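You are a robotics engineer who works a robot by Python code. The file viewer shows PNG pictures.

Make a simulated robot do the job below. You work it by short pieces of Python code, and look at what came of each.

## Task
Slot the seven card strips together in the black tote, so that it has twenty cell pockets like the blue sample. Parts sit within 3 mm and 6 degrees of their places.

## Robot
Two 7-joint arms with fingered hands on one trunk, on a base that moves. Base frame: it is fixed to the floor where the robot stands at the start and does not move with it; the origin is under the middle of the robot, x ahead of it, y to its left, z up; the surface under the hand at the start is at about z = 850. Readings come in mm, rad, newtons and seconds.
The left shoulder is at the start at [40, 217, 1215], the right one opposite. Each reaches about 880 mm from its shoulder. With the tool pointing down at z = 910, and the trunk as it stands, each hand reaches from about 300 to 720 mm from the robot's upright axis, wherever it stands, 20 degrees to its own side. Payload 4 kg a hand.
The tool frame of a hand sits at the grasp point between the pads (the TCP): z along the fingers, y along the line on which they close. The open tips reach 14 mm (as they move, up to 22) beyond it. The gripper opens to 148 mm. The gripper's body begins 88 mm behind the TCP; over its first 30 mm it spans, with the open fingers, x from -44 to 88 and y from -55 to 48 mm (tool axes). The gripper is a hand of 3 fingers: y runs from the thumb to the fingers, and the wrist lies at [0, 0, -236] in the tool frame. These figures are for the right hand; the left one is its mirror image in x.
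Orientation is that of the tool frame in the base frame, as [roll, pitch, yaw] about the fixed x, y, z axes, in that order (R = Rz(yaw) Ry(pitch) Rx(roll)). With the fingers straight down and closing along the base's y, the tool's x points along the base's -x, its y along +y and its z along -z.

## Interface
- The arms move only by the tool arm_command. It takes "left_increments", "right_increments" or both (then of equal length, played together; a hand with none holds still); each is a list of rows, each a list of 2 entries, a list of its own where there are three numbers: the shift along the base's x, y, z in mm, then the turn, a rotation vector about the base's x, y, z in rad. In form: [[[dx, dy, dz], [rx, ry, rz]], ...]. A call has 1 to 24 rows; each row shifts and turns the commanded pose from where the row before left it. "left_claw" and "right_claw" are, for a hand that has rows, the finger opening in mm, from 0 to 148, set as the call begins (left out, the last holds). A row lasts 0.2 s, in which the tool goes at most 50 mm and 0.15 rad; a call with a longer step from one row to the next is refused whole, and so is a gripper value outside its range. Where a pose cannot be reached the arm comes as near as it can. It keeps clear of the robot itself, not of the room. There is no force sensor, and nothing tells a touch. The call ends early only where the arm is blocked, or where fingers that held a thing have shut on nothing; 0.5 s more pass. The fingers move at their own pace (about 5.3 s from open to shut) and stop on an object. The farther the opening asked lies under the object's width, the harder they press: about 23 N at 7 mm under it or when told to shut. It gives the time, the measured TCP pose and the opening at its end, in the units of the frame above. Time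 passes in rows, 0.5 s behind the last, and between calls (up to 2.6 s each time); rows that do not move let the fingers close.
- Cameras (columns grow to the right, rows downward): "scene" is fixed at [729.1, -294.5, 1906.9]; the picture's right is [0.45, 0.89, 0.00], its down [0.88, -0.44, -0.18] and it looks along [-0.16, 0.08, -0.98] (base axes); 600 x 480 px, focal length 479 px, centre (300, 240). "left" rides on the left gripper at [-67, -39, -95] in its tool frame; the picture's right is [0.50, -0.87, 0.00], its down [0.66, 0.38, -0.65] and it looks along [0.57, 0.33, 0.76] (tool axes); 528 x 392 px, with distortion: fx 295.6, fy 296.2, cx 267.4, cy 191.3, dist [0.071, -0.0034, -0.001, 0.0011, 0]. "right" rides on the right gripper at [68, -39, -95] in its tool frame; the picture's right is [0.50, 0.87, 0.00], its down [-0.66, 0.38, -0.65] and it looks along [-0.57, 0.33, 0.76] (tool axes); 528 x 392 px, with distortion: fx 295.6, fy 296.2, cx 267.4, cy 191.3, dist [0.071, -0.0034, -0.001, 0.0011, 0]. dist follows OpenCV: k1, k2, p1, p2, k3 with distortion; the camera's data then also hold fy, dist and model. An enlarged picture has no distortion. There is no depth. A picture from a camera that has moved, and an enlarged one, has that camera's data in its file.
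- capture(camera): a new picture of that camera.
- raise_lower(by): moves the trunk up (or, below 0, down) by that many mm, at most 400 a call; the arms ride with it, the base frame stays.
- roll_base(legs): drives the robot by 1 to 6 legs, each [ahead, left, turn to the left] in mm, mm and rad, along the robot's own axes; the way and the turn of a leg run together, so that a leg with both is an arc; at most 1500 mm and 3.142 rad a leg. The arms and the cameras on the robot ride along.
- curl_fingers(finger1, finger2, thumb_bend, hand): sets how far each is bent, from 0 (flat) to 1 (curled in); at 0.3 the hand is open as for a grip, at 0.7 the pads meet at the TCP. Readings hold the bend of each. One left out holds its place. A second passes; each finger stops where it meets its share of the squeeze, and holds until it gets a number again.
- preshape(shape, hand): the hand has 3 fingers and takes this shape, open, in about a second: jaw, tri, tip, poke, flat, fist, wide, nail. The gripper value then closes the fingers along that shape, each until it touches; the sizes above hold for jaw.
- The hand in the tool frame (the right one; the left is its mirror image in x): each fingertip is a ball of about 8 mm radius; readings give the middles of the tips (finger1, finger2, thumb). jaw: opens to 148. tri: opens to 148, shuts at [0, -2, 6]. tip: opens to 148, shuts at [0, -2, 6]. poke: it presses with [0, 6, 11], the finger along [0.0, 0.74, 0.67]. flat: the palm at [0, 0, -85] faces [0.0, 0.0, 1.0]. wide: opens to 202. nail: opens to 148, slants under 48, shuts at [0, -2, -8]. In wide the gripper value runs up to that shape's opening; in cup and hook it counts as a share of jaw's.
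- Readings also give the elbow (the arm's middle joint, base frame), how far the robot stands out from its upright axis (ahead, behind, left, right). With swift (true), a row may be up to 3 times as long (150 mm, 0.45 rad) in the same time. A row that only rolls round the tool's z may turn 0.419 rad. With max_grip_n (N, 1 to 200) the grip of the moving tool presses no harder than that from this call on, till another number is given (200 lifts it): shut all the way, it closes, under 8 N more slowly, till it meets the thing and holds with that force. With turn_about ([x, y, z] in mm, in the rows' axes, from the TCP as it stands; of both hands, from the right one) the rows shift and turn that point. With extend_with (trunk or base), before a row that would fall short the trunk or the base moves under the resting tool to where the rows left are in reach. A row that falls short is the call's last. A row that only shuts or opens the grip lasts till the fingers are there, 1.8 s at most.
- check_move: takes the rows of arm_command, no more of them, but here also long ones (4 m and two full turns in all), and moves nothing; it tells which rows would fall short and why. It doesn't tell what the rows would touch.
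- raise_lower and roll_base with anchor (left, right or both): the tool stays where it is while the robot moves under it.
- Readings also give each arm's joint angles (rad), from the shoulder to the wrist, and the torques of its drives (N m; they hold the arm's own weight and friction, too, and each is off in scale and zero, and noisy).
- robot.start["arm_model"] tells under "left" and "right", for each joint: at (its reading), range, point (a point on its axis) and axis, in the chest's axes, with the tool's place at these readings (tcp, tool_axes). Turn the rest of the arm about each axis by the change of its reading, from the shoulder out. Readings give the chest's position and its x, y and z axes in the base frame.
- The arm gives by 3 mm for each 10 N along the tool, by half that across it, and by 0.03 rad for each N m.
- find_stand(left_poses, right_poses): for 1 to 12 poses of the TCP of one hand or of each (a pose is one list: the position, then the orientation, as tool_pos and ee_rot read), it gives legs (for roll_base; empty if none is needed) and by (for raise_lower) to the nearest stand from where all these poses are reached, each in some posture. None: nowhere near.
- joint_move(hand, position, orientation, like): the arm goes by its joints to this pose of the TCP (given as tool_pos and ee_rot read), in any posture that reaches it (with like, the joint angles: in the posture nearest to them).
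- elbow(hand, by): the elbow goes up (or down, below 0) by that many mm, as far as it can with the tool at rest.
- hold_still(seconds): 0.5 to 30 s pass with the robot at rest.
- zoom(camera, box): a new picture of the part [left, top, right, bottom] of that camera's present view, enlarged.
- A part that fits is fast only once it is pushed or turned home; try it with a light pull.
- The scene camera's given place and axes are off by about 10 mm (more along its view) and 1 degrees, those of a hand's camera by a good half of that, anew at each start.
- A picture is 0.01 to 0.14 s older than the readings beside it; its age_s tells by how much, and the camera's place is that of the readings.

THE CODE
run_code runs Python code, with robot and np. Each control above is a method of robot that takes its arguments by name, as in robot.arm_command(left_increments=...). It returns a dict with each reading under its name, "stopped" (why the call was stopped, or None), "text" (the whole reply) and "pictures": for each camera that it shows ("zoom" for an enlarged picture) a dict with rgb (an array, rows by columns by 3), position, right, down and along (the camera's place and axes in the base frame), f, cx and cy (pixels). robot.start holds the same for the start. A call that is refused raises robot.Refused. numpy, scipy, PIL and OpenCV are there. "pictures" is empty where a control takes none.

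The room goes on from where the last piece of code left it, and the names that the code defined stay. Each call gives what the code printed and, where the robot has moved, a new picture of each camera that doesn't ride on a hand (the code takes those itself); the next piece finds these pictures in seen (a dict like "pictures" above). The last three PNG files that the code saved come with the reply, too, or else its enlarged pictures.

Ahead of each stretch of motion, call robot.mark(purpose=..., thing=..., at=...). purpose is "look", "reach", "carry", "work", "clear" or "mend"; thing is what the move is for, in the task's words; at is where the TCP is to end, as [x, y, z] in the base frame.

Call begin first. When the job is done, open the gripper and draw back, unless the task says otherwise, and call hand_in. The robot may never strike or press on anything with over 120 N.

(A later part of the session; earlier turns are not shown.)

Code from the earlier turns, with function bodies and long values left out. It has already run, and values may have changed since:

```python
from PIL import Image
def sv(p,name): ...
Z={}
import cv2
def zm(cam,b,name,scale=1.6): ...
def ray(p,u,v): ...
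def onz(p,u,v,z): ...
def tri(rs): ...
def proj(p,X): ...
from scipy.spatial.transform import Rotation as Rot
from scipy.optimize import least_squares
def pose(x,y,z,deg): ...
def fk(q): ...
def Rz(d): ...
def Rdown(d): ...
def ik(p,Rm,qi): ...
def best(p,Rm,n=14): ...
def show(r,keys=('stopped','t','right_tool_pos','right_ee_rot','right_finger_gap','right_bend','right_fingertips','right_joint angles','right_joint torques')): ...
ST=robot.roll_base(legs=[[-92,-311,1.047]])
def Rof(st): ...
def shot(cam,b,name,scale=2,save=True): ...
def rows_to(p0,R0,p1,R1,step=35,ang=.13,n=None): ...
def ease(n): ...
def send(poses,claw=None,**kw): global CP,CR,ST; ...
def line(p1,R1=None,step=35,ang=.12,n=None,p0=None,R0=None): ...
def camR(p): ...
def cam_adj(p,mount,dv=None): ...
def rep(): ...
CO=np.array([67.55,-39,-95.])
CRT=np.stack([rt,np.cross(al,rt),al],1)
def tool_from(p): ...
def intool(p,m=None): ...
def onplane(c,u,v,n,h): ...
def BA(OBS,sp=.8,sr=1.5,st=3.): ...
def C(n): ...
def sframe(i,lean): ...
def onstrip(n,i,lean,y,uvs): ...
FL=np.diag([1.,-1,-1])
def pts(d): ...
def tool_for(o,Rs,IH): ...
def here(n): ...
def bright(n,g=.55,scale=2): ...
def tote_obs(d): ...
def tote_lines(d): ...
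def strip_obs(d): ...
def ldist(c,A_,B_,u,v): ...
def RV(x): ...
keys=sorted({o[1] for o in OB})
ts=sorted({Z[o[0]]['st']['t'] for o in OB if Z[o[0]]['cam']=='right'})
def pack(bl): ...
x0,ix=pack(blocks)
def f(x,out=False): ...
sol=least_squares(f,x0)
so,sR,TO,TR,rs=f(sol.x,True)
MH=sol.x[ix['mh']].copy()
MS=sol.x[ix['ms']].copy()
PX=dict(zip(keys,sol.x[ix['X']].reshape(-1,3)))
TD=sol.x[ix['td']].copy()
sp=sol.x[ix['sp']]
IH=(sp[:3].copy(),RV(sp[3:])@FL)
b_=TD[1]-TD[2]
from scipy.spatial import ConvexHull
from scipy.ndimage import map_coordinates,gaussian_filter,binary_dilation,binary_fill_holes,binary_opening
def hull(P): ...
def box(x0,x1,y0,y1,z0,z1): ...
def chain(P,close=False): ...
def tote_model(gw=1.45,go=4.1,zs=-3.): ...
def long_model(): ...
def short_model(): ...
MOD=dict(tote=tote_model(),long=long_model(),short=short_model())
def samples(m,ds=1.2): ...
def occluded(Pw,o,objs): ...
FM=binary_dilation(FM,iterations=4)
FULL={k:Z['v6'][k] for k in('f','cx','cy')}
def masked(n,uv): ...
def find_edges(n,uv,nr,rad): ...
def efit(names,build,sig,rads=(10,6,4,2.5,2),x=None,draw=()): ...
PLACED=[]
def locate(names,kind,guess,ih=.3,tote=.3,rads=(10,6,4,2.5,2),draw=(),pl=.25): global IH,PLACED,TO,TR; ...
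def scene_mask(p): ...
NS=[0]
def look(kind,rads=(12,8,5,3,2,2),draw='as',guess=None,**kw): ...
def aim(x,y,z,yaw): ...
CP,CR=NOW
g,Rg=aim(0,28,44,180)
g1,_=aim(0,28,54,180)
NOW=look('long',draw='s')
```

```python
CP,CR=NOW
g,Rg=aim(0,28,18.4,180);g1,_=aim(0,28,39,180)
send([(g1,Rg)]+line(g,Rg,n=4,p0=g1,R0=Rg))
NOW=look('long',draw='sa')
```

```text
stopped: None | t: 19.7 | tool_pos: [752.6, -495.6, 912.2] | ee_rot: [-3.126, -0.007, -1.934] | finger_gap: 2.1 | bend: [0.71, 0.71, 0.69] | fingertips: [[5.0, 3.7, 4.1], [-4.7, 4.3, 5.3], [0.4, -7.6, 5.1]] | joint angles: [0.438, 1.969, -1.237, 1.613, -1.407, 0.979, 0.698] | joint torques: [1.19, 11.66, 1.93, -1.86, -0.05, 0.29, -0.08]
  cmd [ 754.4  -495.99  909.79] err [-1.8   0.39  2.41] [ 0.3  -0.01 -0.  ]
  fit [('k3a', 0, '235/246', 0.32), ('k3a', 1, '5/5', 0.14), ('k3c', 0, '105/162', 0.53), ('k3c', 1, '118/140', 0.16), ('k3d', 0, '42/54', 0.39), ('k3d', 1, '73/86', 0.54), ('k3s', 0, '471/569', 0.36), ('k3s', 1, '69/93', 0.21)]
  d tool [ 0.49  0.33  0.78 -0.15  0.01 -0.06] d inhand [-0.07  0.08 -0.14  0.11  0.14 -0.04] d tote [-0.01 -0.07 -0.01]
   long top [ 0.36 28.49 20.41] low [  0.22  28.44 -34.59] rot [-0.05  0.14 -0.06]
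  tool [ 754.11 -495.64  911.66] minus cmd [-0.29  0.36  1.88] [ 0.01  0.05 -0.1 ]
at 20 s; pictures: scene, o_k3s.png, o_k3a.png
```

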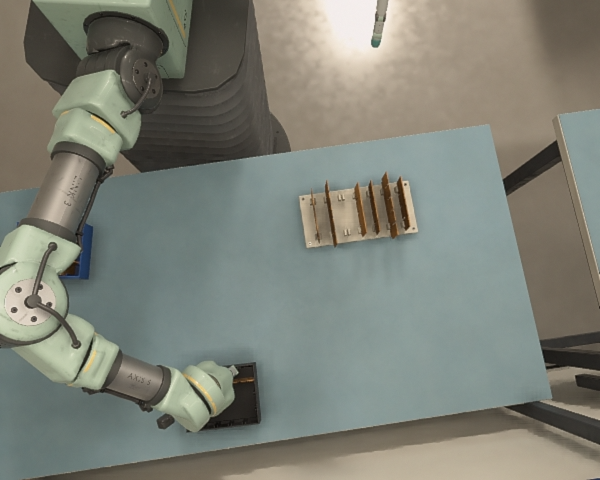

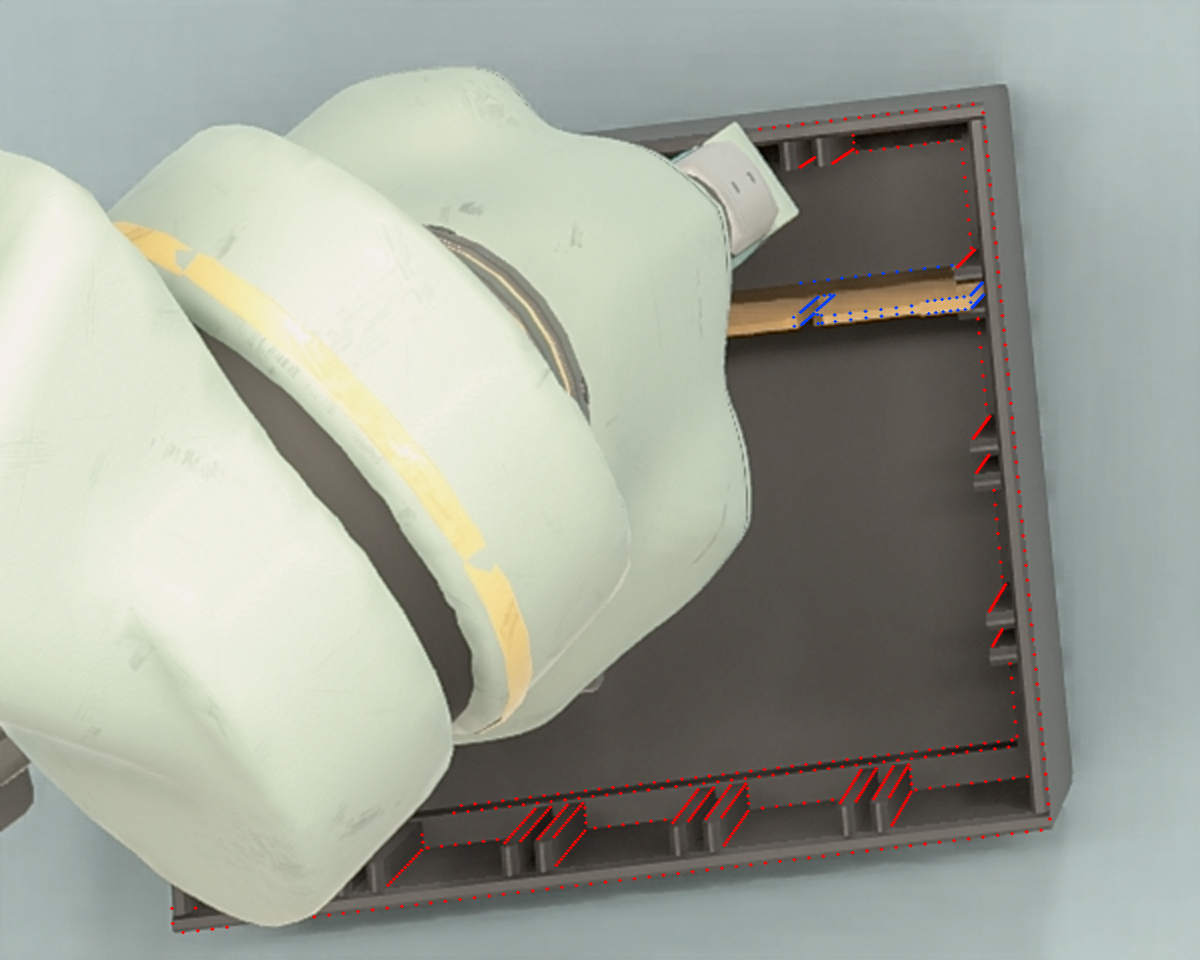

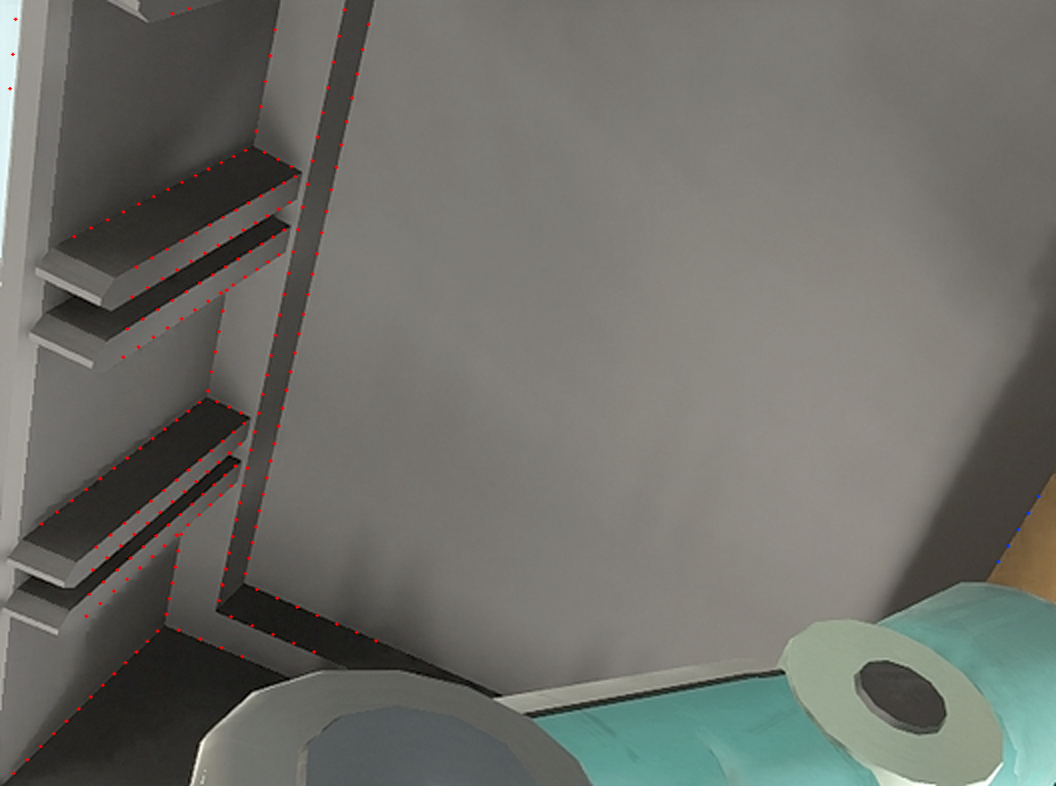

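```python
c=C('blueA');A_,B_=TD[:2]
ob=[((-A_,B_,0),142,124),((A_,B_,0),957,131),((A_,-B_,0),894,784),((-A_,-B_,0),64,776)]
rb=[((-70+4.5,28-2.77,0),163,306),((-70+4.5,-2.77,0),144,461),((-70+4.5,-28-2.77,0),125,618),((70-4.5,28-2.77,0),896,313),((70-4.5,-2.77,0),882,468),((70-4.5,-28-2.77,0),867,625),((70-4.5,-28+2.77,0),870,592),((70-4.5,2.77,0),887,436)]
st_=[((-42,55.4),249,117),((-14,55.4),408,118),((14,55.4),568,120),((42,55.4),727,122),((-42,-55.4),176,748),((-14,-55.4),338,749),((14,-55.4),500,751),((42,-55.4),662,752)]
lg=[((-69.4,28),75,269),((-69.4,0),55,428),((-69.4,-28),37,586),((69.4,28),869,276),((69.4,0),853,435),((69.4,-28),837,596)]
def f(x):
    Rm=Rz(x[3]);return np.ravel([proj(c,x[:3]+Rm@P_)-[u/2,v/2] for P_,u,v in ob+rb+[((*p_,x[4]),u,v) for p_,u,v in st_]+[((*p_,x[5]),u,v) for p_,u,v in lg]])
s=least_squares(f,[300,-730,896,64,20,20]);print(s.x,np.sqrt(np.mean(s.fun**2)))
```

```text
[ 341.32 -701.49  895.01   61.87   20.11   20.02] 0.48919267698646957
at 20 s; pictures: none, as the robot has not moved
```

```python
def arc(p1,R1,h0,h1,top,n=19):
    # straight up by h0, rounded flight at about height top, straight down by h1; the turn is made in the flight
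    p0,R0=CP.copy(),CR.copy();p1=np.array(p1,float);a=p0+[0,0,h0];b=p1+[0,0,h1]
    s=np.linspace(0,1,400)[:,None];a1=np.r_[a[:2],top];b1=np.r_[b[:2],top]
    mid=(1-s)**3*a+3*(1-s)**2*s*a1+3*(1-s)*s**2*b1+s**3*b
    P=np.vstack([p0,mid,p1]);L=np.r_[0,np.cumsum(np.linalg.norm(np.diff(P,axis=0),axis=1))]
    w=np.minimum(np.minimum(np.arange(n)+.9,n-np.arange(n)-.1)/3.6,1);u=np.cumsum(w)/w.sum()*L[-1]
    Q=np.stack([np.interp(u,L,P[:,i]) for i in range(3)],1);d=(p1-p0)[:2];fr=np.clip((Q[:,:2]-p0[:2])@d/(d@d),0,1);rv=Rot.from_matrix(R1@R0.T).as_rotvec()
    return [(q,Rot.from_rotvec(rv*k).as_matrix()@R0) for q,k in zip(Q,fr)]
RY=360-19.28;RK=Rdown(RY)
LEAN={1:1.75,2:-1.75,4:-1.75,5:1.75,6:-1.75,7:1.75}
RACK={i:('long' if i in(2,6) else 'short',((PX[f's{i}n']+PX[f's{i}f'])/2,Rz(RY)@RV([LEAN[i],0,0]))) for i in LEAN}
def rack_scene(draw=False):
    NS[0]+=1;n=f'k{NS[0]}r';p=shot('scene',[315,165,425,253],n,save=False);p['mask']=np.zeros((480,600),bool);ks=list(RACK)
    def build(x): return {n:cam_adj(p,MS)},[(RACK[k][0],(RACK[k][1][0]+Rz(RY)@[x[3*i],x[3*i+1],0],Rz(x[3*i+2])@RACK[k][1][1]@RV([-x[3*i+1]*.955,0,0]))) for i,k in enumerate(ks)]
    x,_=efit([n],build,np.tile([1,2,.3],len(ks)),rads=(4,3,2),draw=[n] if draw else [])
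    for i,k in enumerate(ks): print('   strip',k,'shift',x[3*i:3*i+3])
    return dict(zip(ks,build(x)[1]))
rack_scene()
PLACED.append(('long',(np.array([.3,28.3,20.3]),np.eye(3))))
robot.mark(purpose='clear',thing='first long card strip',at=(CP+[0,0,30]).round(1).tolist())
send([(CP,CR)],claw=18)
G=RACK[2][1][0]+4.2*RK[:,1]+[0,0,-3.5]
robot.mark(purpose='reach',thing='second long card strip',at=G.round(1).tolist())
send(arc(G+[0,0,26],RK,22,0,990,n=18))
shot('right',[0,0,528,392],'v7');print(tool_from(Z['v7'])[0]);shot('scene',[172,355,272,435],'s7');
```

```text
fit [('k4r', 0, '87/113', 0.23), ('k4r', 1, '327/369', 0.32), ('k4r', 2, '273/292', 0.27), ('k4r', 3, '250/276', 0.24), ('k4r', 4, '357/399', 0.41), ('k4r', 5, '244/292', 0.26)]
   strip 1 shift [-0.18 -0.03 -0.05]
   strip 2 shift [ 0.05  0.06 -0.05]
   strip 4 shift [-0.09  0.02 -0.02]
   strip 5 shift [-0.07 -0.   -0.08]
   strip 6 shift [-0.08  0.13 -0.05]
   strip 7 shift [-0.04  0.14 -0.07]
stopped: None | t: 20.8 | tool_pos: [753.8, -495.7, 908.8] | ee_rot: [-3.128, -0.009, -1.934] | finger_gap: 18.5 | bend: [0.66, 0.66, 0.65] | fingertips: [[13.9, 8.5, 5.0], [-14.3, 8.5, 4.7], [0.3, -16.5, 5.3]] | joint angles: [0.438, 1.967, -1.241, 1.614, -1.408, 0.976, 0.7] | joint torques: [1.27, 13.7, 3.06, -2.27, -0.02, 0.32, -0.06]
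  cmd [ 754.4  -495.99  909.79] err [-0.6   0.29 -0.99] [ 0.23  0.14 -0.  ]
stopped: None | t: 24.9 | tool_pos: [549.0, -136.2, 943.9] | ee_rot: [3.14, 0.006, -0.331] | finger_gap: 17.8 | bend: [0.66, 0.65, 0.65] | fingertips: [[13.3, 9.3, 5.0], [-16.0, 9.1, 6.1], [0.3, -16.5, 5.3]] | joint angles: [-0.859, 2.231, 0.452, 2.162, -1.763, 1.079, 0.48] | joint torques: [9.21, 4.66, 3.87, -1.9, 0.02, 0.1, -0.05]
  cmd [ 550.58 -136.02  944.47] err [-1.58 -0.18 -0.57] [0.03 0.35 0.32]
[ 550.96 -135.66  944.76]
at 25 s; pictures: scene, v7.png, s7.png
```

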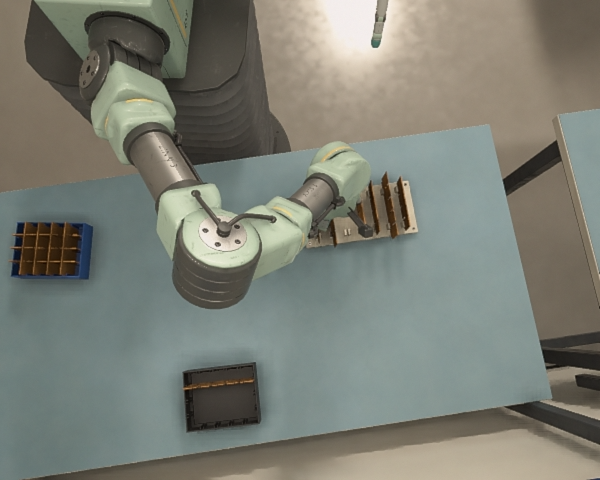

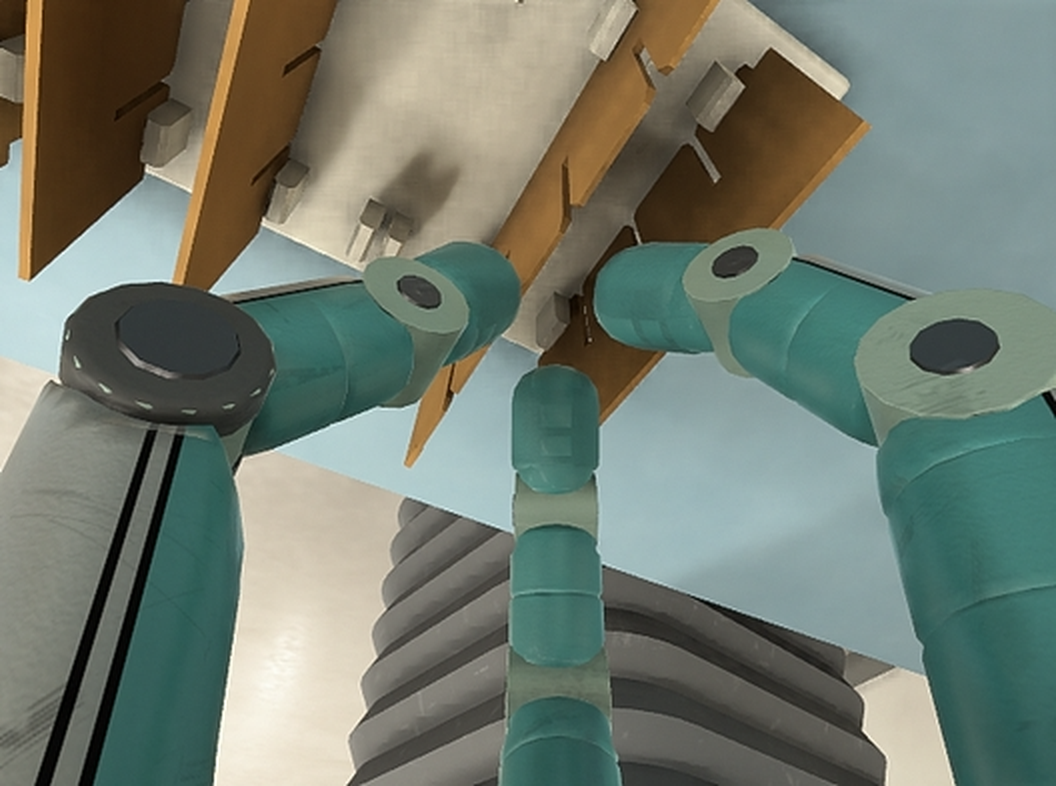

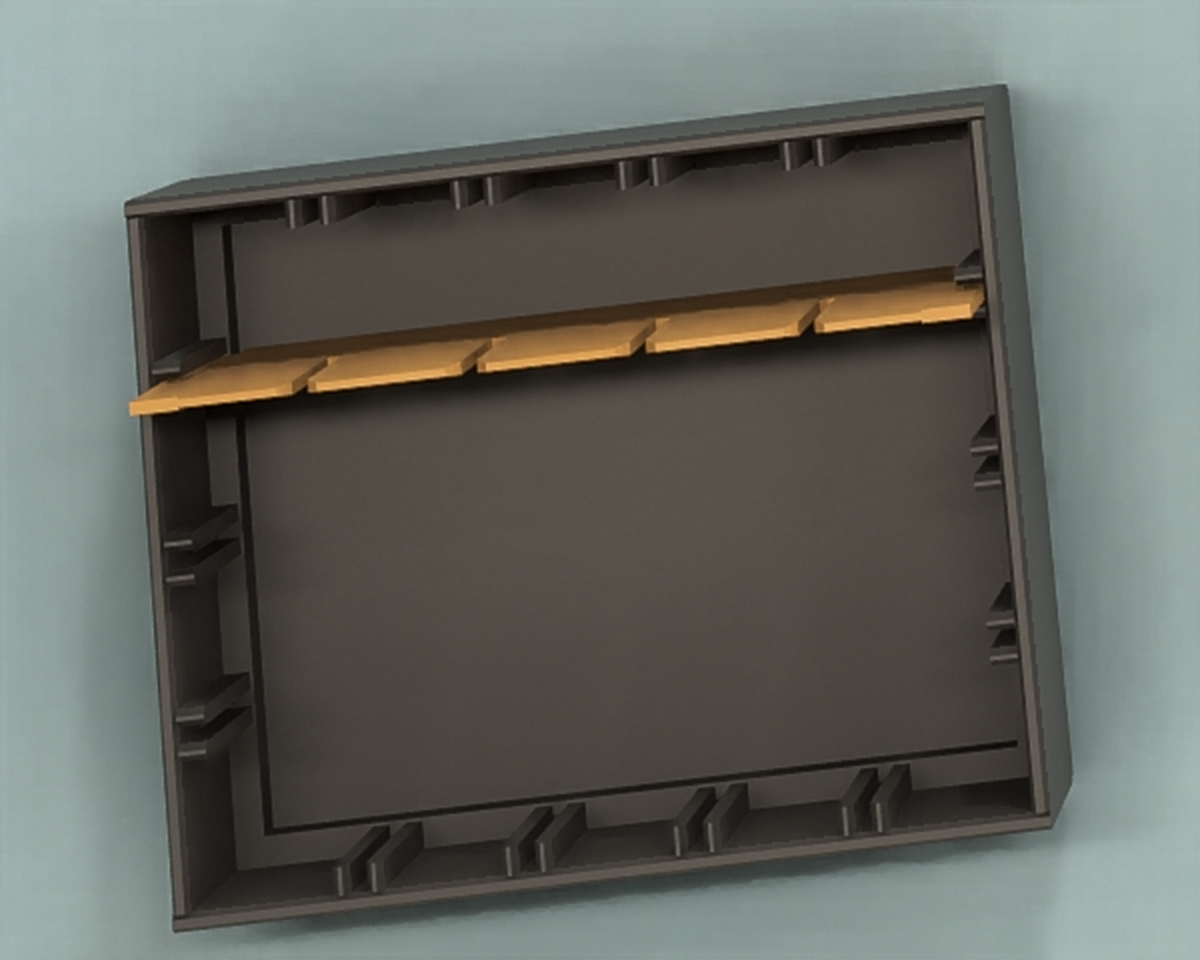

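```python
def handcam(n,a,B):
    Rc=B@CRT;return cam_adj(dict(Z[n],position=a+B@CO,right=Rc[:,0],down=Rc[:,1],along=Rc[:,2]),MH)
def rack_look(held=None,draw='',rads=(10,7,5,3,2)):
    global IH
    NS[0]+=1;t=f'k{NS[0]}';names=[t+k for k in 'acd']
    for n,b in zip(names,([0,0,270,200],[250,0,528,206],[160,170,360,319])): shot('right',b,n,save=False)
    a1,B0=tool_from(Z[t+'a']);a0=(a1+np.array(ST['right_tool_pos'])+2*CP)/4
    def build(x):
        a=a0+x[:3];B=RV(x[3:6])@B0;objs=list(RACK.values())
        if held: objs.append((held,(a+B@(IH[0]+x[6:9]),B@RV(x[9:12])@IH[1])))
        return {n:handcam(n,a,B) for n in names},objs
    x,_=efit(names,build,np.r_[[2]*3,[.3]*3,[1.5]*6],rads,draw=[t+k for k in draw])
    now=a0+x[:3],RV(x[3:6])@B0
    if held: IH=(IH[0]+x[6:9],RV(x[9:12])@IH[1]);print('  in hand',IH[0],np.degrees(Rot.from_matrix(IH[1]@FL).as_rotvec()))
    print('  tool',now[0],'minus cmd',now[0]-CP,np.degrees(Rot.from_matrix(now[1]@CR.T).as_rotvec()));return now
print('first in hand',IH[0],np.degrees(Rot.from_matrix(IH[1]@FL).as_rotvec()))
NOW=rack_look(draw='c')
assert np.linalg.norm(NOW[0]-CP)<3
CP,CR=NOW
send(line(G,RK,n=4));send([(CP,CR)],claw=0)
S2=RACK.pop(2);IH=(np.array([0.3,-2.2,-4.8]),FL.copy())
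NOW=rack_look('long',draw='cd',rads=(14,10,7,5,3,2))
```

```text
first in hand [ 0.42 -2.22 -5.14] [-0.88 -0.48  0.16]
  fit [('k5a', 0, '2/5', 0.44), ('k5a', 1, '17/19', 0.21), ('k5a', 2, '111/140', 0.22), ('k5a', 3, '97/113', 0.26), ('k5a', 4, '6/6', 0.64), ('k5c', 0, '131/183', 0.29), ('k5c', 1, '125/141', 0.23), ('k5d', 0, '1/5', 0.82), ('k5d', 1, '18/21', 0.2)]
  tool [ 551.22 -136.58  944.8 ] minus cmd [ 0.63 -0.56  0.34] [0.03 0.28 0.19]
stopped: None | t: 26.2 | tool_pos: [548.9, -135.1, 918.3] | ee_rot: [3.14, -0.001, -0.341] | finger_gap: 17.8 | bend: [0.66, 0.65, 0.65] | fingertips: [[13.3, 9.3, 5.0], [-16.0, 9.1, 6.1], [0.3, -16.5, 5.3]] | joint angles: [-0.941, 2.244, 0.452, 2.149, -1.82, 1.023, 0.552] | joint torques: [9.58, 4.63, 3.48, -1.28, -0.14, 0.07, 0.02]
  cmd [ 550.58 -136.02  918.47] err [-1.68  0.92 -0.17] [-0.11 -0.02 -0.26]
stopped: None | t: 27.8 | tool_pos: [548.7, -135.0, 918.1] | ee_rot: [3.14, -0.001, -0.341] | finger_gap: 0.2 | bend: [0.71, 0.71, 0.7] | fingertips: [[4.9, 4.6, 5.0], [-5.4, 4.4, 5.2], [-0.2, -6.3, 6.0]] | joint angles: [-0.941, 2.244, 0.452, 2.149, -1.822, 1.021, 0.553] | joint torques: [9.57, 3.7, 3.2, -0.81, -0.04, 0.3, -0.02]
  cmd [ 550.58 -136.02  918.47] err [-1.88  1.02 -0.37] [-0.11 -0.02 -0.26]
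  fit [('k6a', 1, '121/136', 0.31), ('k6a', 2, '60/76', 0.22), ('k6a', 5, '10/10', 0.07), ('k6c', 0, '92/119', 0.2), ('k6c', 5, '134/150', 0.2), ('k6d', 5, '89/92', 0.25)]
  in hand [-0.18 -1.62 -5.5 ] [-0.27  0.35 -0.24]
  tool [ 551.06 -135.66  917.62] minus cmd [ 0.48  0.37 -0.85] [ 0.49 -0.18 -0.09]
at 28 s; pictures: scene, o_k5c.png, o_k6c.png, o_k6d.png
```

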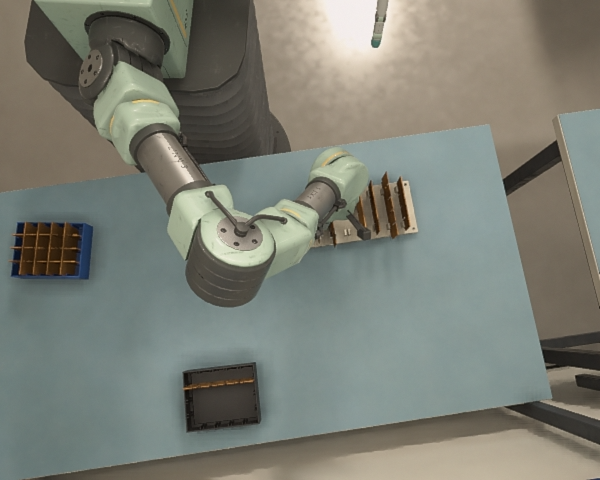

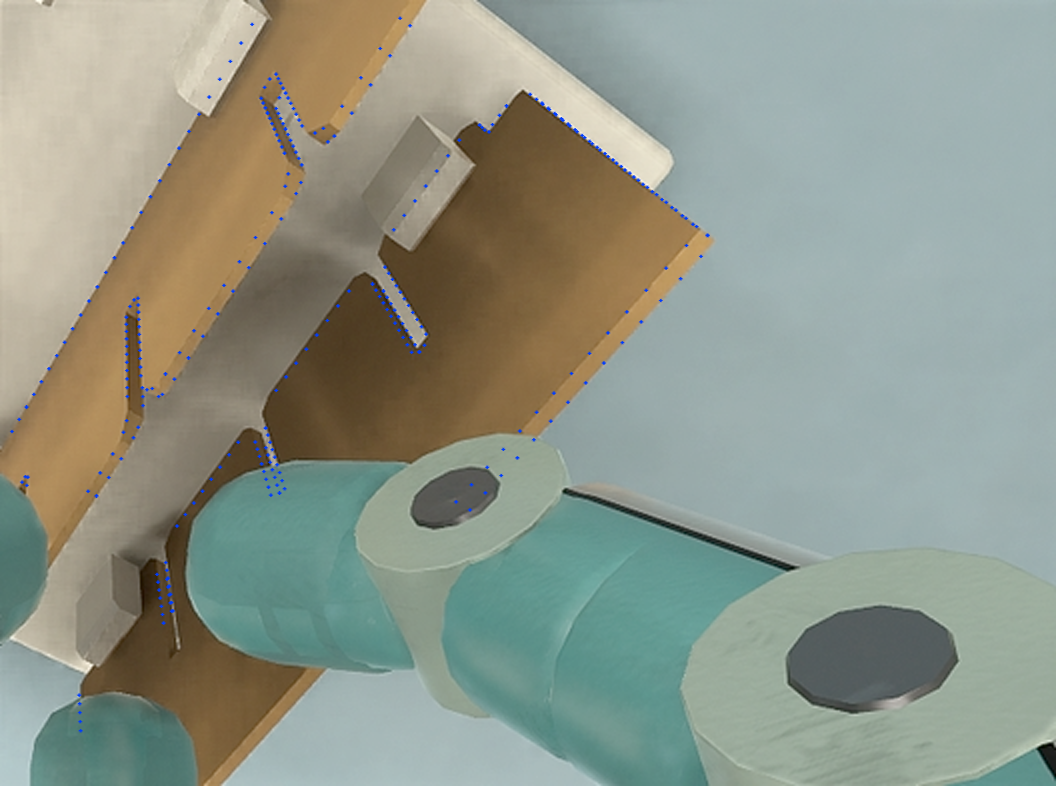

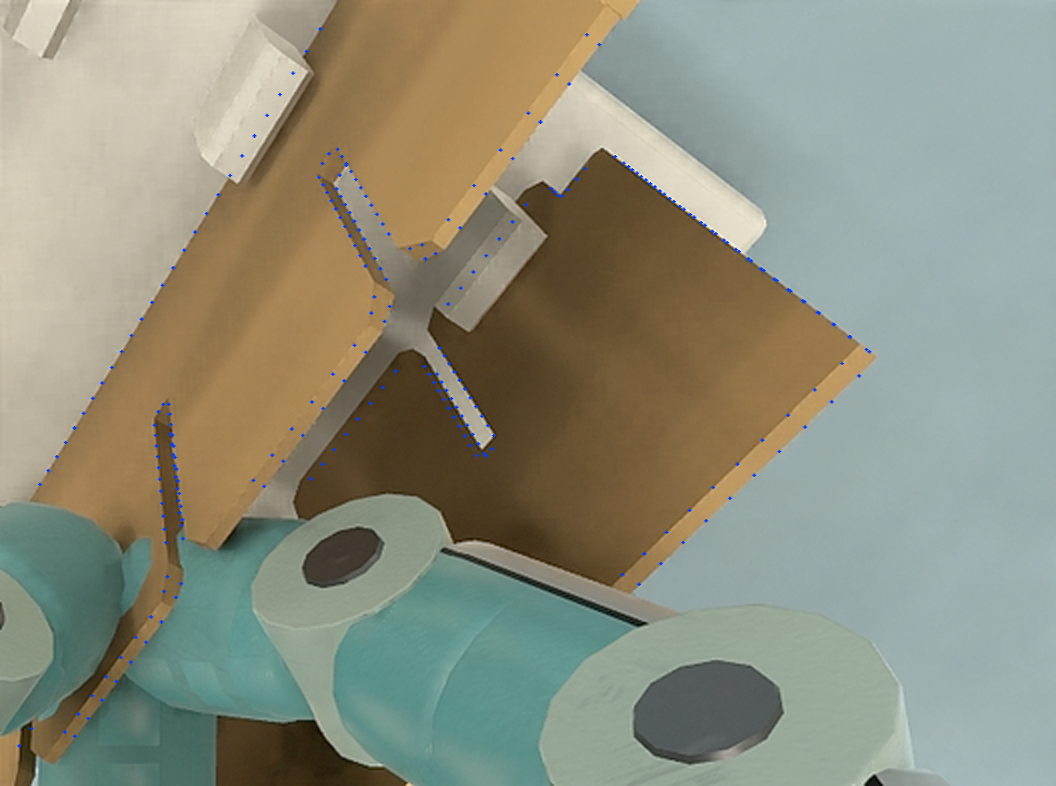

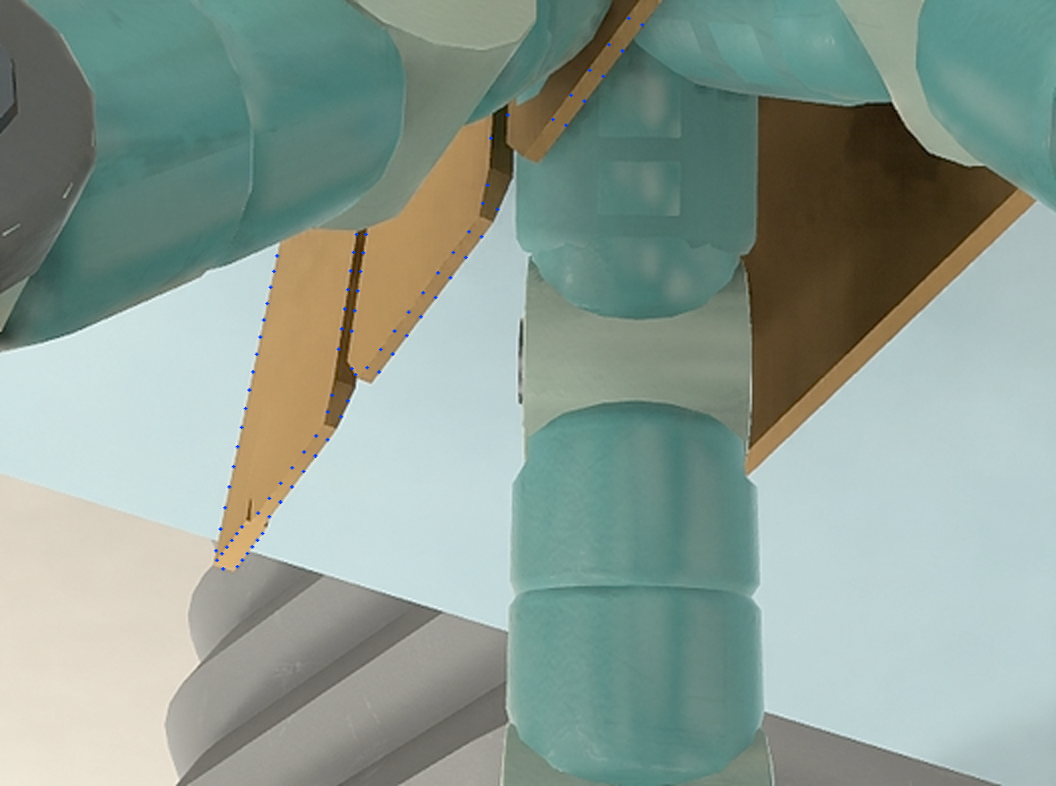

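```python
robot.mark(purpose='carry',thing='second long card strip',at=aim(0,0,20,180)[0].round(1).tolist())
g,Rg=aim(0,0,62,180)
W=arc(g,Rg,66,26,1015,n=24);print(np.array([w[0] for w in W]).T,max(np.linalg.norm(Rot.from_matrix(W[i+1][1]@W[i][1].T).as_rotvec()) for i in range(23)))
send(W)
NOW=look('long',draw='sc',rads=(14,10,7,5,3,2,2))
```

```text
[[ 550.58  550.58  550.58  550.58  561.95  575.19  588.54  601.92  615.32  628.73  642.15  655.57  668.98  682.4   695.82  709.22  722.62  736.    749.34
   762.6   775.54  780.92  780.92  780.92]
 [-136.02 -136.02 -136.02 -136.02 -154.33 -175.64 -197.12 -218.66 -240.24 -261.82 -283.42 -305.02 -326.62 -348.22 -369.81 -391.4  -412.96 -434.5  -455.97
  -477.32 -498.16 -506.81 -506.81 -506.81]
 [ 924.82  938.25  958.73  984.16  995.11  999.24 1001.89 1003.74 1005.06 1005.95 1006.49 1006.71 1006.63 1006.24 1005.53 1004.47 1003.   1001.02  998.31
   994.45  987.88  972.71  959.29  952.93]] 0.09351173986481494
stopped: None | t: 33.2 | tool_pos: [779.6, -503.6, 952.7] | ee_rot: [-3.139, 0.002, -1.938] | finger_gap: 0.2 | bend: [0.71, 0.71, 0.7] | fingertips: [[5.0, 4.6, 5.3], [-5.4, 4.4, 5.2], [-0.2, -6.3, 6.0]] | joint angles: [0.518, 1.976, -1.183, 1.489, -1.429, 1.192, 0.532] | joint torques: [0.94, 13.13, 3.24, -3.06, -0.1, 0.15, -0.05]
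  cmd [ 780.92 -506.81  952.93] err [-1.32  3.21 -0.23] [-0.12  0.18  0.21]
  fit [('k7a', 0, '346/353', 0.19), ('k7a', 2, '4/4', 0.12), ('k7c', 0, '149/190', 0.56), ('k7c', 1, '69/90', 0.42), ('k7c', 2, '115/136', 0.15), ('k7d', 1, '12/14', 0.17), ('k7d', 2, '84/93', 0.24), ('k7s', 0, '480/551', 0.39), ('k7s', 1, '86/117', 0.24), ('k7s', 2, '113/127', 0.23)]
  d tool [-1.23  1.44 -0.04 -0.05 -0.08 -0.14] d inhand [ 0.14 -0.17 -0.01 -0.84 -0.02 -0.55] d tote [-0.09  0.12 -0.08]
   long top [ 0.23 27.36 20.12] low [  0.31  28.19 -34.87] rot [ 0.86 -0.08 -0.12]
   long top [ 1.44  2.28 61.82] low [1.11 3.06 6.82] rot [0.82 0.34 0.58]
  tool [ 779.11 -504.37  952.73] minus cmd [-1.81  2.44 -0.2 ] [-0.34  0.11 -0.05]
at 33 s; pictures: scene, o_k7s.png, o_k7c.png
```

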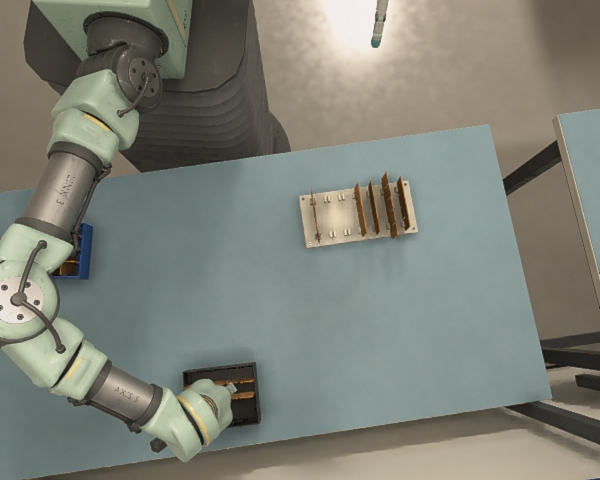

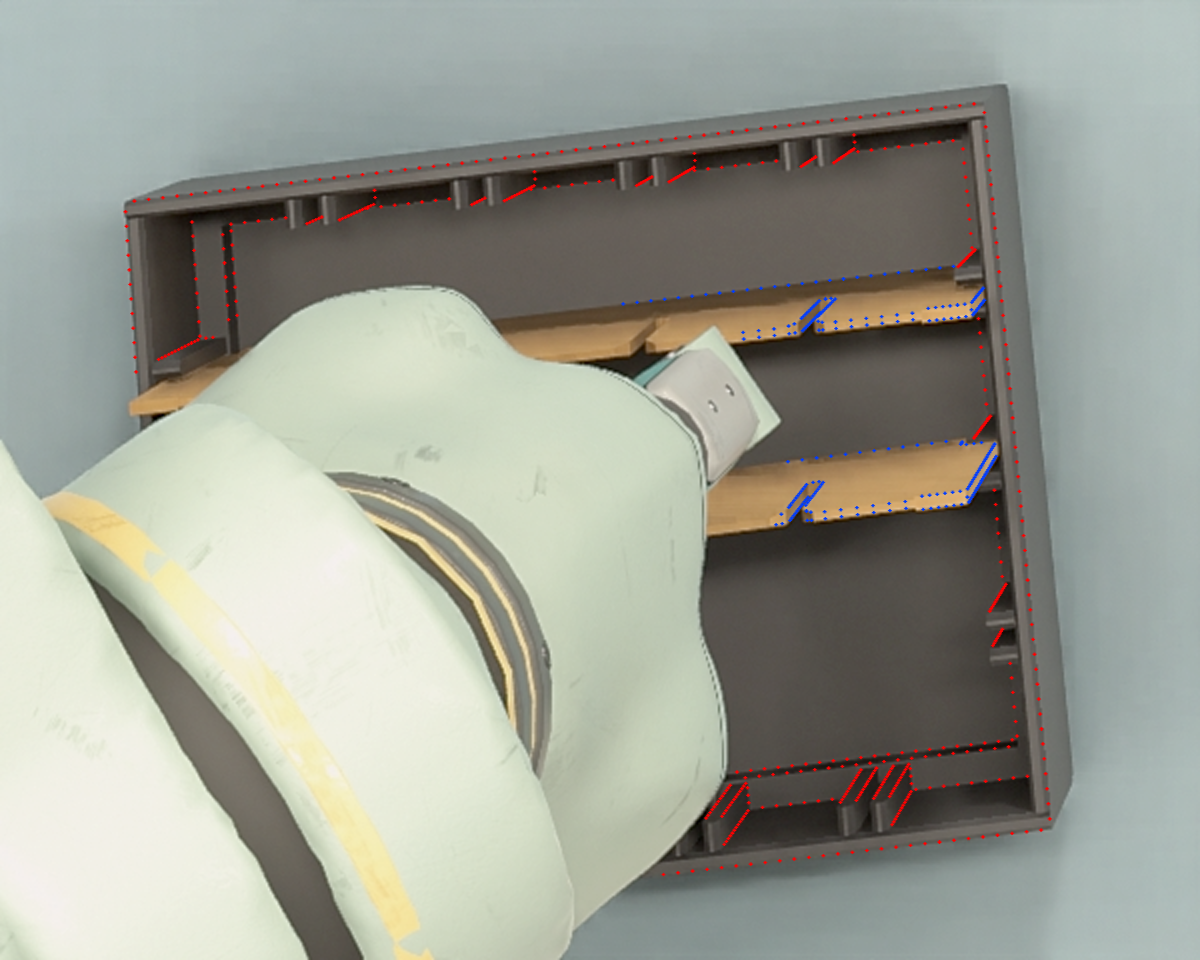

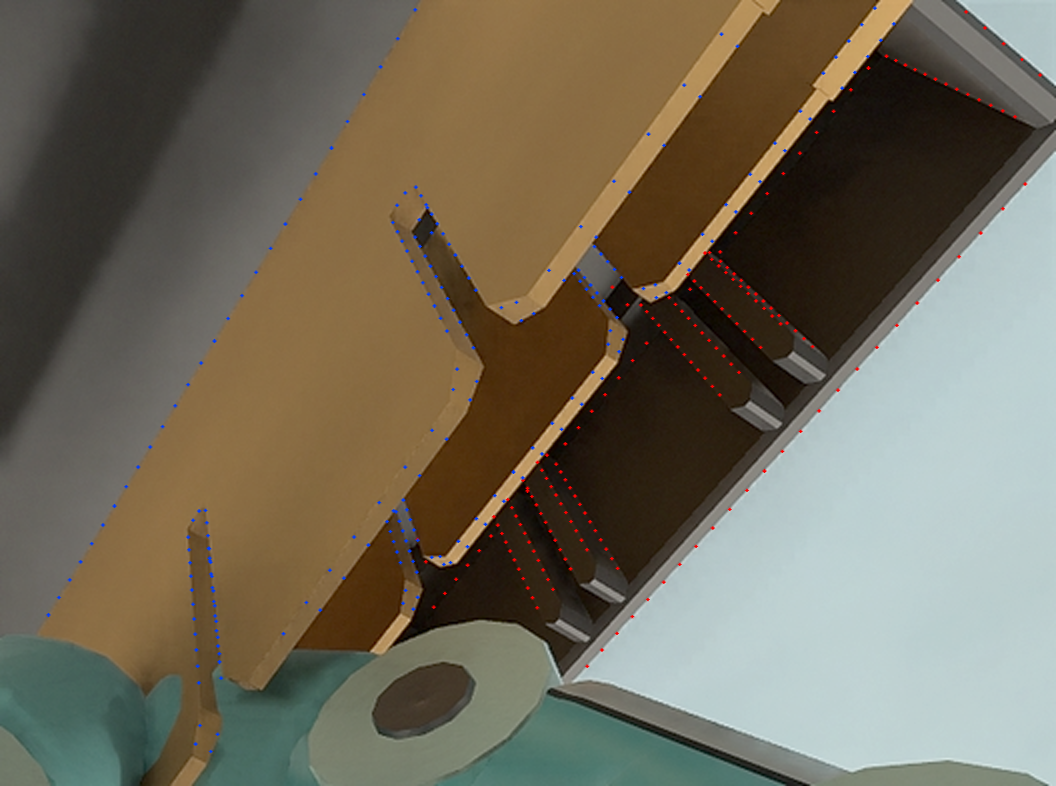

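```python
NOW=look('long',draw='',rads=(8,5,3,2),guess=NOW[0])
CP,CR=NOW
g,Rg=aim(0,0,55.5,180)
send(line(g,Rg,n=2))
NOW=look('long',draw='s')
```

```text
fit [('k8a', 0, '345/353', 0.19), ('k8a', 2, '4/4', 0.09), ('k8c', 0, '147/190', 0.57), ('k8c', 1, '66/89', 0.31), ('k8c', 2, '116/136', 0.14), ('k8d', 1, '12/14', 0.13), ('k8d', 2, '84/93', 0.24), ('k8s', 0, '478/550', 0.39), ('k8s', 1, '91/117', 0.24), ('k8s', 2, '112/127', 0.25)]
  d tool [ 0.03 -0.   -0.01 -0.05 -0.06 -0.12] d inhand [ 0.   -0.01 -0.02 -0.01  0.01 -0.01] d tote [0.   0.01 0.01]
   long top [ 0.21 27.26 20.23] low [  0.24  28.2  -34.76] rot [ 0.99 -0.03 -0.08]
   long top [ 1.44  2.23 61.83] low [1.1  3.05 6.84] rot [0.85 0.35 0.6 ]
  tool [ 779.14 -504.37  952.72] minus cmd [-1.78  2.44 -0.21] [-0.34  0.13 -0.04]
stopped: None | t: 34.1 | tool_pos: [781.2, -507.2, 945.9] | ee_rot: [-3.125, 0.013, -1.954] | finger_gap: 0.2 | bend: [0.71, 0.71, 0.7] | fingertips: [[5.0, 4.6, 5.3], [-5.4, 4.4, 5.2], [-0.2, -6.3, 6.0]] | joint angles: [0.562, 1.967, -1.223, 1.489, -1.445, 1.168, 0.557] | joint torques: [1.55, 12.68, 3.24, -2.14, -0.13, 0.26, 0.04]
  cmd [ 780.8  -506.5   946.37] err [ 0.4  -0.7  -0.47] [ 0.49 -0.01 -0.08]
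  fit [('k9a', 0, '323/337', 0.21), ('k9a', 2, '4/4', 0.17), ('k9c', 0, '126/146', 0.55), ('k9c', 1, '105/122', 0.35), ('k9c', 2, '115/136', 0.12), ('k9d', 0, '2/2', 0.55), ('k9d', 2, '84/93', 0.33), ('k9s', 0, '504/585', 0.38), ('k9s', 1, '125/152', 0.25), ('k9s', 2, '113/128', 0.25)]
  d tool [ 0.74 -0.59 -0.44 -0.16  0.04 -0.1 ] d inhand [ 0.01  0.01  0.01  0.01 -0.02  0.  ] d tote [ 0.03 -0.01  0.03]
   long top [ 0.26 27.17 20.42] low [  0.21  28.2  -34.57] rot [ 1.07  0.05 -0.02]
   long top [-0.57 -1.47 54.62] low [-0.32 -1.33 -0.37] rot [ 0.15 -0.26 -0.15]
  tool [ 782.01 -507.54  945.51] minus cmd [ 1.21 -1.05 -0.86] [ 0.27  0.07 -0.12]
at 34 s; pictures: scene, o_k9s.png
```

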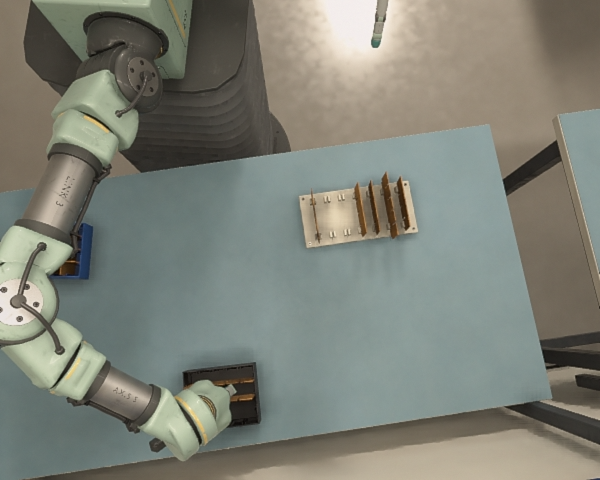

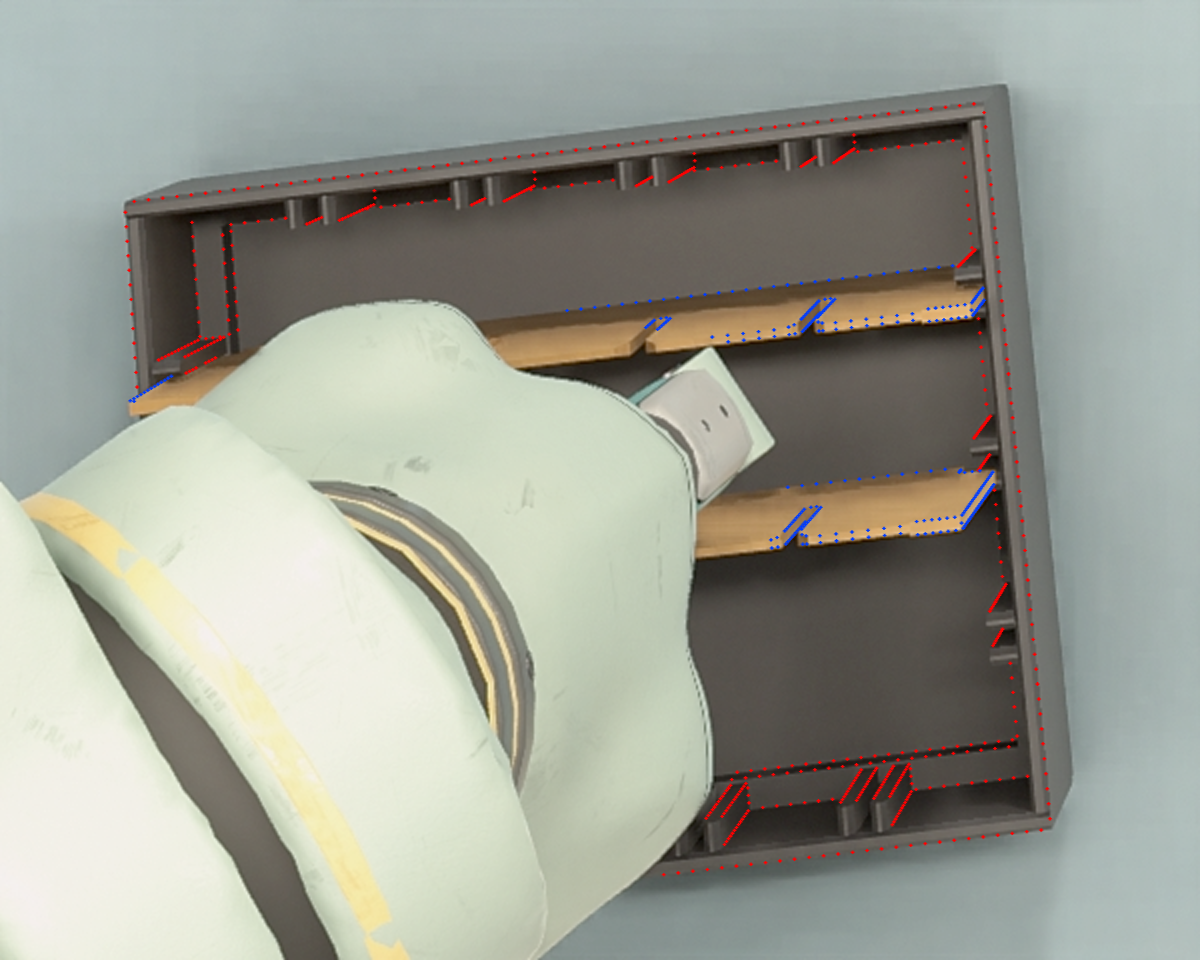

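```python
def blend(now,k=.7):
    global CP,CR
    CP=CP+k*(now[0]-CP);CR=Rot.from_rotvec(k*Rot.from_matrix(now[1]@CR.T).as_rotvec()).as_matrix()@CR
blend(NOW)
g,Rg=aim(0,0,44,180);g1,_=aim(0,0,54,180)
send([(g1,Rg)]+line(g,Rg,n=3,p0=g1,R0=Rg))
NOW=look('long',draw='s')
```

```text
stopped: None | t: 35.3 | tool_pos: [780.7, -506.6, 936.7] | ee_rot: [-3.118, -0.001, -1.954] | finger_gap: 0.2 | bend: [0.71, 0.71, 0.7] | fingertips: [[6.2, 3.1, 4.7], [-5.4, 4.4, 5.2], [-0.2, -6.3, 6.0]] | joint angles: [0.553, 1.955, -1.232, 1.497, -1.459, 1.143, 0.59] | joint torques: [0.97, 12.69, 3.49, -2.33, -0.07, 0.06, 0.04]
  cmd [ 780.84 -506.53  934.88] err [-0.14 -0.07  1.82] [-0.38 -0.1  -0.11]
  fit [('k10a', 0, '325/329', 0.2), ('k10a', 2, '4/4', 0.08), ('k10c', 0, '113/125', 0.53), ('k10c', 1, '102/114', 0.34), ('k10c', 2, '117/137', 0.18), ('k10d', 0, '10/10', 0.42), ('k10d', 2, '84/93', 0.28), ('k10s', 0, '458/535', 0.39), ('k10s', 1, '98/117', 0.31), ('k10s', 2, '116/128', 0.25)]
  d tool [-0.17 -0.11  0.73 -0.04  0.06 -0.18] d inhand [ 0.03 -0.01  0.   -0.04 -0.04 -0.17] d tote [-0.04  0.01 -0.05]
   long top [ 0.25 27.18 20.47] low [  0.27  28.24 -34.52] rot [ 1.1  -0.02 -0.04]
   long top [-0.29 -0.18 45.07] low [-0.55 -0.38 -9.93] rot [-0.21  0.27 -0.04]
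  tool [ 780.88 -506.85  935.94] minus cmd [ 0.04 -0.33  1.06] [-0.38 -0.12 -0.26]
at 35 s; pictures: scene, o_k10s.png
```

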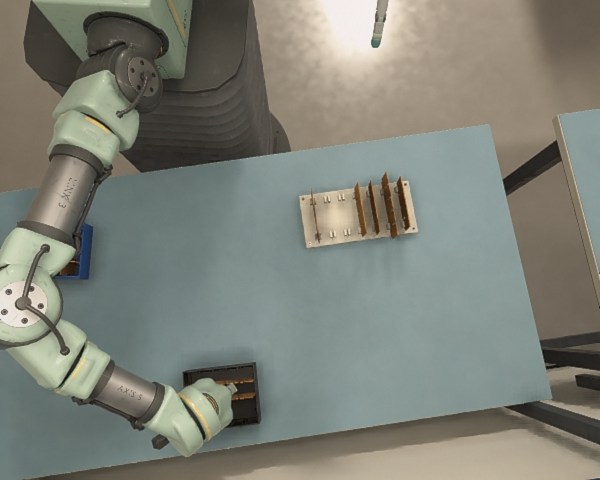

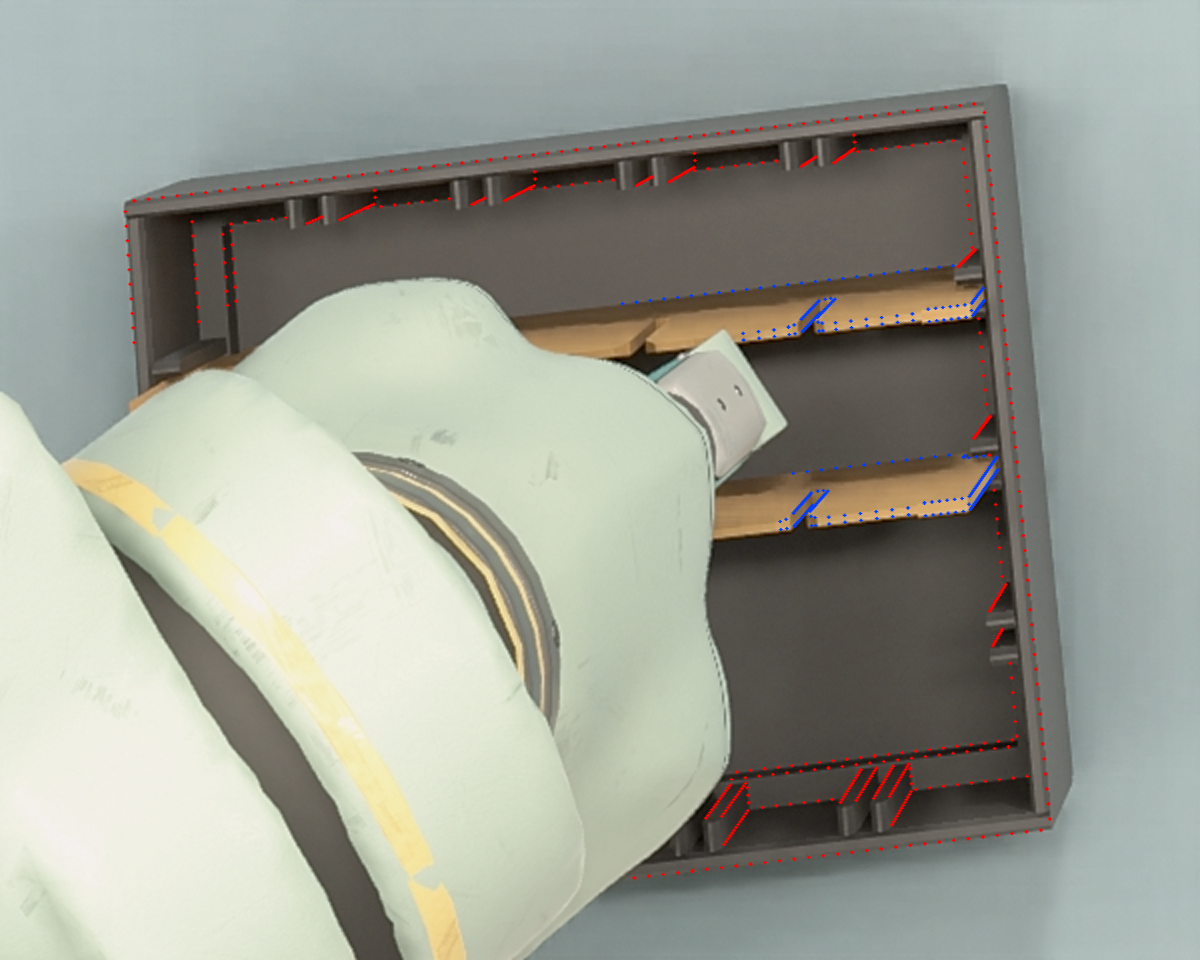

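```python
blend(NOW,.5)
g,Rg=aim(0,0,19,180)
send(line(g,Rg,n=5))
NOW=look('long',draw='c')
```

```text
stopped: None | t: 36.7 | tool_pos: [780.3, -507.5, 910.4] | ee_rot: [-3.118, 0.01, -1.955] | finger_gap: 0.2 | bend: [0.71, 0.71, 0.7] | fingertips: [[6.2, 3.1, 4.7], [-5.4, 4.4, 5.2], [-0.2, -6.3, 6.0]] | joint angles: [0.562, 1.916, -1.286, 1.478, -1.44, 1.077, 0.604] | joint torques: [1.12, 12.11, 3.17, -2.43, -0.06, 0.08, 0.0]
  cmd [ 780.8  -506.52  909.88] err [-0.5  -0.98  0.52] [ 0.25 -0.32  0.06]
  fit [('k11a', 0, '272/276', 0.27), ('k11a', 2, '4/4', 0.19), ('k11c', 0, '57/65', 0.43), ('k11c', 1, '71/88', 0.23), ('k11c', 2, '118/136', 0.16), ('k11d', 0, '40/50', 0.27), ('k11d', 2, '69/85', 0.41), ('k11s', 0, '448/533', 0.43), ('k11s', 1, '92/107', 0.4), ('k11s', 2, '94/104', 0.35)]
  d tool [ 0.18 -0.2   0.95  0.02  0.02 -0.08] d inhand [-0.08  0.03 -0.08 -0.13  0.27  0.01] d tote [ 0.13 -0.04 -0.02]
   long top [ 0.15 27.98 20.75] low [  0.11  28.17 -34.25] rot [0.21 0.04 0.17]
   long top [-0.35 -0.39 20.41] low [ -0.36  -0.37 -34.59] rot [ 0.02  0.02 -0.02]
  tool [ 781.19 -507.09  911.21] minus cmd [ 0.39 -0.57  1.33] [ 0.19 -0.19 -0.02]
at 37 s; pictures: scene, o_k11c.png
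```

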